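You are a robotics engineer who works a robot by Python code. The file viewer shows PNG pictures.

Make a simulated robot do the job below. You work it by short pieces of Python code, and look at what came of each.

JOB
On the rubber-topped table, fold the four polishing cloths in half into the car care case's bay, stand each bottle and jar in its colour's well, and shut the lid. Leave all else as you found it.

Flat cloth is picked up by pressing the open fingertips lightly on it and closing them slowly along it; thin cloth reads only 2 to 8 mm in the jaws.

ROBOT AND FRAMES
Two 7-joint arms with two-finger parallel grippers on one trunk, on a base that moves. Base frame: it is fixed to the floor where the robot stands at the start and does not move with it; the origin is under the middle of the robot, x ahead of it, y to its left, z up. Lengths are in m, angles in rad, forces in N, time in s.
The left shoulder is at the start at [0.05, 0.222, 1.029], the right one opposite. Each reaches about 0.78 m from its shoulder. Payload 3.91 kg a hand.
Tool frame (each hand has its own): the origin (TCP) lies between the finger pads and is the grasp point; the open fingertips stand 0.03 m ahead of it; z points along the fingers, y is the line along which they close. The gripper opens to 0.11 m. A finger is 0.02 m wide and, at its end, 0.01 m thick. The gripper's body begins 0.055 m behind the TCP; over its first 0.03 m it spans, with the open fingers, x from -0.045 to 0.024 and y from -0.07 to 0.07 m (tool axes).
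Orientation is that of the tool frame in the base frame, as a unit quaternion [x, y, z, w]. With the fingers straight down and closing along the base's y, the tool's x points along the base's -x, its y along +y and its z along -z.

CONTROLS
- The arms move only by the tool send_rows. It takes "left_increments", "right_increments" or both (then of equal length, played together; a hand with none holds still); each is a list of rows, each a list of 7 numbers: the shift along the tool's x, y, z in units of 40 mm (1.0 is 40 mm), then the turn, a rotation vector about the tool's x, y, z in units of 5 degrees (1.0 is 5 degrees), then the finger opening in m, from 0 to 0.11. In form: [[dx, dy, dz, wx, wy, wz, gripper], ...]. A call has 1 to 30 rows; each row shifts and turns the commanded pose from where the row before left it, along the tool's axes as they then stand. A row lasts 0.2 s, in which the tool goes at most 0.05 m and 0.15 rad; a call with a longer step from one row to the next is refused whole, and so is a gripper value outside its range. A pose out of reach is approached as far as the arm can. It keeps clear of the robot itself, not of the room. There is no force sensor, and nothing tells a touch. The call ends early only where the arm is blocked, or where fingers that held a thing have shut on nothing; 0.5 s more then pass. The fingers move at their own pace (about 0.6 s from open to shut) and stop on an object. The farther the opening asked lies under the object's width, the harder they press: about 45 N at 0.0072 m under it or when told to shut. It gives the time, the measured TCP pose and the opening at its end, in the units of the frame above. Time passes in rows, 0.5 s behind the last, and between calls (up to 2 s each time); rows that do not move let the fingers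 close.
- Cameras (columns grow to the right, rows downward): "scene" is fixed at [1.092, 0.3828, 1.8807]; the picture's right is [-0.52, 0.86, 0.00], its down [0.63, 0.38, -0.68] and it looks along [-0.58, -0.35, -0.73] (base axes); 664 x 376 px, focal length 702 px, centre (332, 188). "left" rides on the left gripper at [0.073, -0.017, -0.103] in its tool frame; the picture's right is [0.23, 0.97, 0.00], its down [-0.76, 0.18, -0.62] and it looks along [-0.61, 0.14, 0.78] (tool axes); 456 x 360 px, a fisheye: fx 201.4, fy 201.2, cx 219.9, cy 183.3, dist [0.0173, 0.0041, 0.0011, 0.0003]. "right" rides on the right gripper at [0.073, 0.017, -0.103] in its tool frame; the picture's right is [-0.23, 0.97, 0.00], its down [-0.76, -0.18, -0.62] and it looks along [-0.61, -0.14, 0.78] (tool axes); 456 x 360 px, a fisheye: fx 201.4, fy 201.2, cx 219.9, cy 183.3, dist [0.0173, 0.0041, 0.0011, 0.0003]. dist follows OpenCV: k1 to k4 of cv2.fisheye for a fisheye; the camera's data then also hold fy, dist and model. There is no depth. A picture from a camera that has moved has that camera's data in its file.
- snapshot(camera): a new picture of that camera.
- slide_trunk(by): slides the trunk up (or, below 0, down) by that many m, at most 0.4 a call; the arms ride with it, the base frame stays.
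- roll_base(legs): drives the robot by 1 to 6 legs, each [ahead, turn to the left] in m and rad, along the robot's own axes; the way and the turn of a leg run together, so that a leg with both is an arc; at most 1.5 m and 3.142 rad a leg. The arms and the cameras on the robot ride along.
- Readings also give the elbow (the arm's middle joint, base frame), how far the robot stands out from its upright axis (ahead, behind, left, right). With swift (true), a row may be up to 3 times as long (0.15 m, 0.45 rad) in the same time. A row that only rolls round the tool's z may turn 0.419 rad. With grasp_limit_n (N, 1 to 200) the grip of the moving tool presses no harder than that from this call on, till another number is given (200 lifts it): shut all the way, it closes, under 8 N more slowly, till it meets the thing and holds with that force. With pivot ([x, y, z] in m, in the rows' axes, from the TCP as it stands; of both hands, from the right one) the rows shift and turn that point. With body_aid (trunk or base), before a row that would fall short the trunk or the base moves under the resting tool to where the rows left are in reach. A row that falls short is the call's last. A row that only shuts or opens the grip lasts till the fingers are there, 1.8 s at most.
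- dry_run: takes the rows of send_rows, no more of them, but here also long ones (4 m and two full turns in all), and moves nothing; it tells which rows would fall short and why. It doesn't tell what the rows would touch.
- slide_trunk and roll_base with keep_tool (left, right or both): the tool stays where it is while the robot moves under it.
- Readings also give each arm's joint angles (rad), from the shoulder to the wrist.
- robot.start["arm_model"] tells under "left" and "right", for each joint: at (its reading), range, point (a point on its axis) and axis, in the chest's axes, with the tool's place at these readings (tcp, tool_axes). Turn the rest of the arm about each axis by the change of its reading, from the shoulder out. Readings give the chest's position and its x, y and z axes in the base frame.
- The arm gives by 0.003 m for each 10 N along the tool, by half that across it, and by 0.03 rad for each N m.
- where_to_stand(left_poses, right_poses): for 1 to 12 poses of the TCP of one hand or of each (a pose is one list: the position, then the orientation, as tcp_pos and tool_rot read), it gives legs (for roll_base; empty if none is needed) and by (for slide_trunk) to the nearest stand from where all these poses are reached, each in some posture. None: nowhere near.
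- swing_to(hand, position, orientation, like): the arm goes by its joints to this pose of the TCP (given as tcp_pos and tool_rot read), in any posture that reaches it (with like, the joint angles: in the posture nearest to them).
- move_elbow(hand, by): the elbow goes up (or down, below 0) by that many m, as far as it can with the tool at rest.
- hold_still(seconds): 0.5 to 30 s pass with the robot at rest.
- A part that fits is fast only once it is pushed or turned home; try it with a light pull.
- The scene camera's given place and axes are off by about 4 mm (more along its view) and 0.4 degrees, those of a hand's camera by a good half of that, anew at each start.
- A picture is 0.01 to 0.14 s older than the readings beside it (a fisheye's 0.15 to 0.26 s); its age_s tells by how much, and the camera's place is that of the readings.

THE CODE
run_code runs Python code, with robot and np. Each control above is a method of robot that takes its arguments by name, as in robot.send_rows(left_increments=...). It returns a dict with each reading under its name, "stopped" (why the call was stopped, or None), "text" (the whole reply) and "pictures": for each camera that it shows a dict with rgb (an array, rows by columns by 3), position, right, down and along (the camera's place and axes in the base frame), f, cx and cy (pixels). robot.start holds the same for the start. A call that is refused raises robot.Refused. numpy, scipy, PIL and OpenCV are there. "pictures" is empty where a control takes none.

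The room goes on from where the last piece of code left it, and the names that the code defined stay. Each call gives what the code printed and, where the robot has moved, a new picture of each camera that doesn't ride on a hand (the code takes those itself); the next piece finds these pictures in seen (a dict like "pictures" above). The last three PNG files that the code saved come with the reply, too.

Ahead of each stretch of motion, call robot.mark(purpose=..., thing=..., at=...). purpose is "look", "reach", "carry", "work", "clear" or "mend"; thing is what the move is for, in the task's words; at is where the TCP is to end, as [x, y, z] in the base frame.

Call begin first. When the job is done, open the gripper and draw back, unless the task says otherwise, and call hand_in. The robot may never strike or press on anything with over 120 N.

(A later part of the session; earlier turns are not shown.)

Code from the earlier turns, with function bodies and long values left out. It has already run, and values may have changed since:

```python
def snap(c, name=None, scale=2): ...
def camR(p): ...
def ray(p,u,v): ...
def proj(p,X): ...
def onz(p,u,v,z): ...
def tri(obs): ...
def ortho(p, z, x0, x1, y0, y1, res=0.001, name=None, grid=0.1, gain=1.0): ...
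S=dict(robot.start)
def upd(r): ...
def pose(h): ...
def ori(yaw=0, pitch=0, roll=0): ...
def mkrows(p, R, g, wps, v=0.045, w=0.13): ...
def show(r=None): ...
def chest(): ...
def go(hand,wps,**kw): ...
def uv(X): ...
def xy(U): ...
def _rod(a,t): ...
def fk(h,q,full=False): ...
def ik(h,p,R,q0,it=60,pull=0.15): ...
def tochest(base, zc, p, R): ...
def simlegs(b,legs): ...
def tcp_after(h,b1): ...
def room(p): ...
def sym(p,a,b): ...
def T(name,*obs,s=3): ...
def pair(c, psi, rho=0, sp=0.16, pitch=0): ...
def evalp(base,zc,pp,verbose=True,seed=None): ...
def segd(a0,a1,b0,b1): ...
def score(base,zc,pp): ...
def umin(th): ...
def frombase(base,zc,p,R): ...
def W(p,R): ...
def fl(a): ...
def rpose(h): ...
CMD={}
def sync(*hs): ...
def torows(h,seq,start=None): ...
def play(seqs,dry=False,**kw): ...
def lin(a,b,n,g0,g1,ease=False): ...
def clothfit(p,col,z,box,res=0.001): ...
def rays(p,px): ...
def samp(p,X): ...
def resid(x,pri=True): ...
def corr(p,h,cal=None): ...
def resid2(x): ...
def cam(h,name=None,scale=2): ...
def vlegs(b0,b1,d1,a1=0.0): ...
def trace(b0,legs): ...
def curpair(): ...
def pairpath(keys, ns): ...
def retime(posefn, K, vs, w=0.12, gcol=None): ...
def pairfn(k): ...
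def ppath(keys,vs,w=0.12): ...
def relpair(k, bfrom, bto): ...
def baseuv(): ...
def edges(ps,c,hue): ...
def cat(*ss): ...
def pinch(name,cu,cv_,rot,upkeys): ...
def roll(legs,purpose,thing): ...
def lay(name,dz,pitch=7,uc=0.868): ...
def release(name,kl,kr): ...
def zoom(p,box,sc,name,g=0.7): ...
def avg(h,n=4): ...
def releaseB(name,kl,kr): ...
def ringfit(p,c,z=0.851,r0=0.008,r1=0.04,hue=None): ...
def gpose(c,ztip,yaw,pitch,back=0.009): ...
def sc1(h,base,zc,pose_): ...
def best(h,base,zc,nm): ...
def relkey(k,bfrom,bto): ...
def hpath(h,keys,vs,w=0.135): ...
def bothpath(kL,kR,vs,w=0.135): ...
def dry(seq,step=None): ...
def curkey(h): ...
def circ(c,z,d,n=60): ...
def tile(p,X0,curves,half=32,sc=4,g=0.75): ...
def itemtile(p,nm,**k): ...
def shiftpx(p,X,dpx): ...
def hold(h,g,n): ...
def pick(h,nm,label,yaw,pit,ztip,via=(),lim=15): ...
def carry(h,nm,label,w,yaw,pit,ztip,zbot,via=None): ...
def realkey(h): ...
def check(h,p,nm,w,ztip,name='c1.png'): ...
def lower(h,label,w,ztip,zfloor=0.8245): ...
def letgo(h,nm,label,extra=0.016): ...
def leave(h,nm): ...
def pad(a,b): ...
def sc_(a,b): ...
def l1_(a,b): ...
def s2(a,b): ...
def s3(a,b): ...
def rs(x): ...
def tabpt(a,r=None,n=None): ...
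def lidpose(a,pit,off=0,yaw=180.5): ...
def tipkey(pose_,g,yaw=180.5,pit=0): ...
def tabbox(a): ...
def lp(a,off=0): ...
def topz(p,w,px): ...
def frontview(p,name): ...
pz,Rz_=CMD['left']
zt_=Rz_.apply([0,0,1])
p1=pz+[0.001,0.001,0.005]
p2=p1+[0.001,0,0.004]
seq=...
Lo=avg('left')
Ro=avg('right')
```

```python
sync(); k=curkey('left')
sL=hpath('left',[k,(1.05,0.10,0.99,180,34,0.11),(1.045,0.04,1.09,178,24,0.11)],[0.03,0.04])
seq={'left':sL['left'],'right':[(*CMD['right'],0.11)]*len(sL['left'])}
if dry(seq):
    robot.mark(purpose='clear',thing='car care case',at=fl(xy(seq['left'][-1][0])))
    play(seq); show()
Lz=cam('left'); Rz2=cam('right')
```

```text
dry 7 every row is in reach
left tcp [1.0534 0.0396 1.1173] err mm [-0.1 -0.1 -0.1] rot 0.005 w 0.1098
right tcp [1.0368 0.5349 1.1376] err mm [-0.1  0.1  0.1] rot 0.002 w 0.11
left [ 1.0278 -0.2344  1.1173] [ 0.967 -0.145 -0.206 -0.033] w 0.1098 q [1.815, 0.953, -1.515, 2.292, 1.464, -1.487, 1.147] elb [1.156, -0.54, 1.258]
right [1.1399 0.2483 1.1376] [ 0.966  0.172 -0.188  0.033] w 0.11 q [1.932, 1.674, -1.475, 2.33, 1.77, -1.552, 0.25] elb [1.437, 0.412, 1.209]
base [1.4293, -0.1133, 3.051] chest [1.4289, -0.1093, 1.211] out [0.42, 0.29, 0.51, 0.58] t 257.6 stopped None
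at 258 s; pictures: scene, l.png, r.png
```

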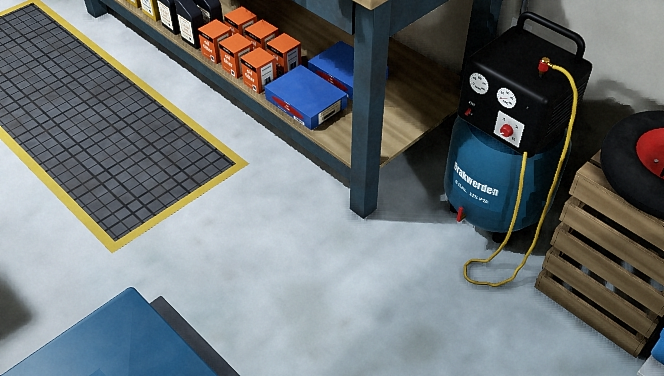

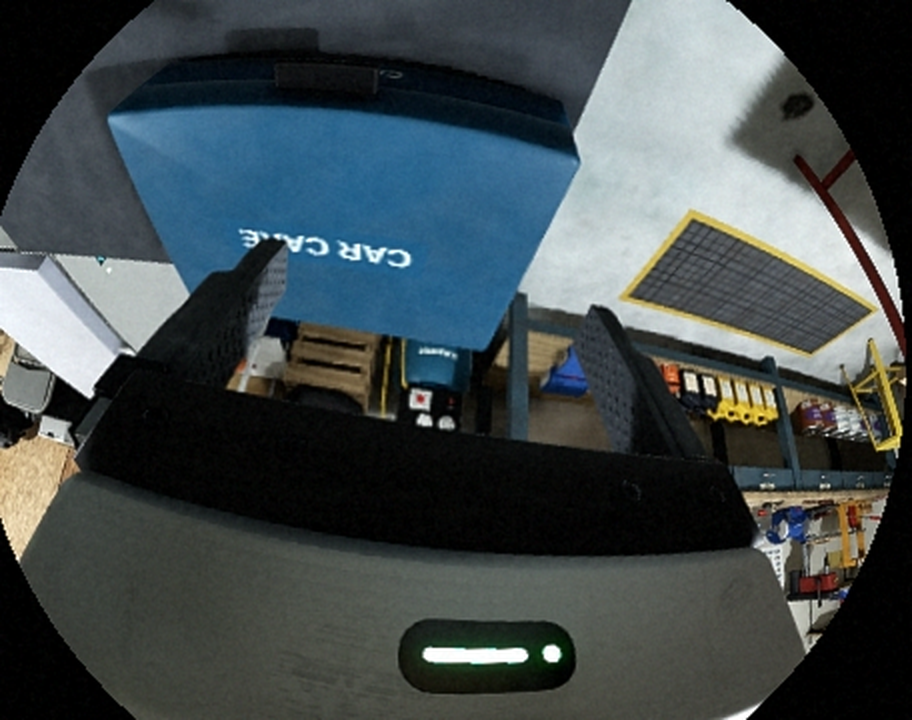

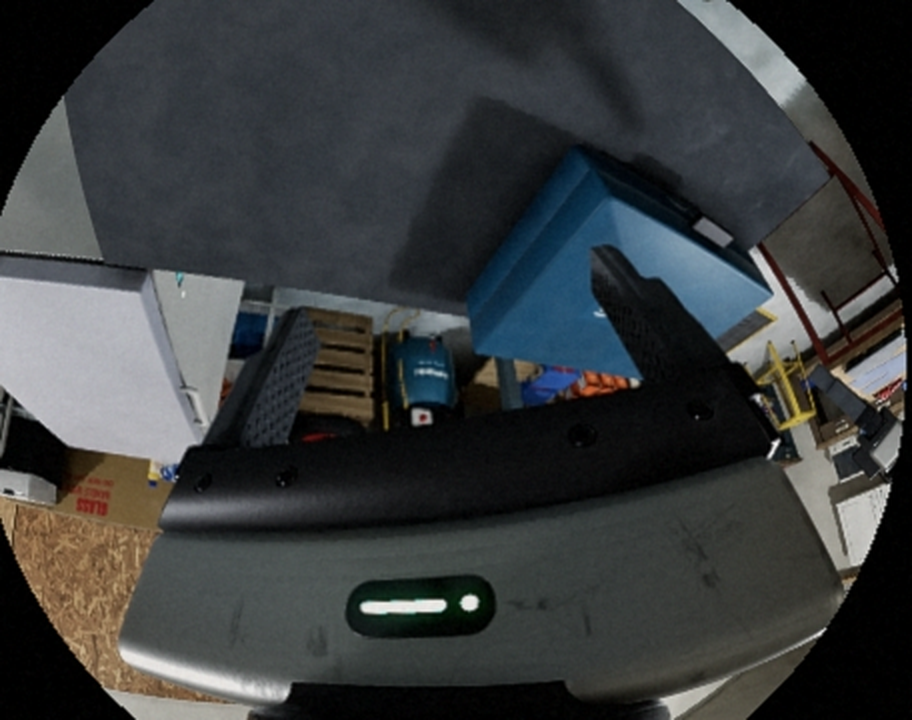

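Request:
hand_in()

```text
Handed in.
```

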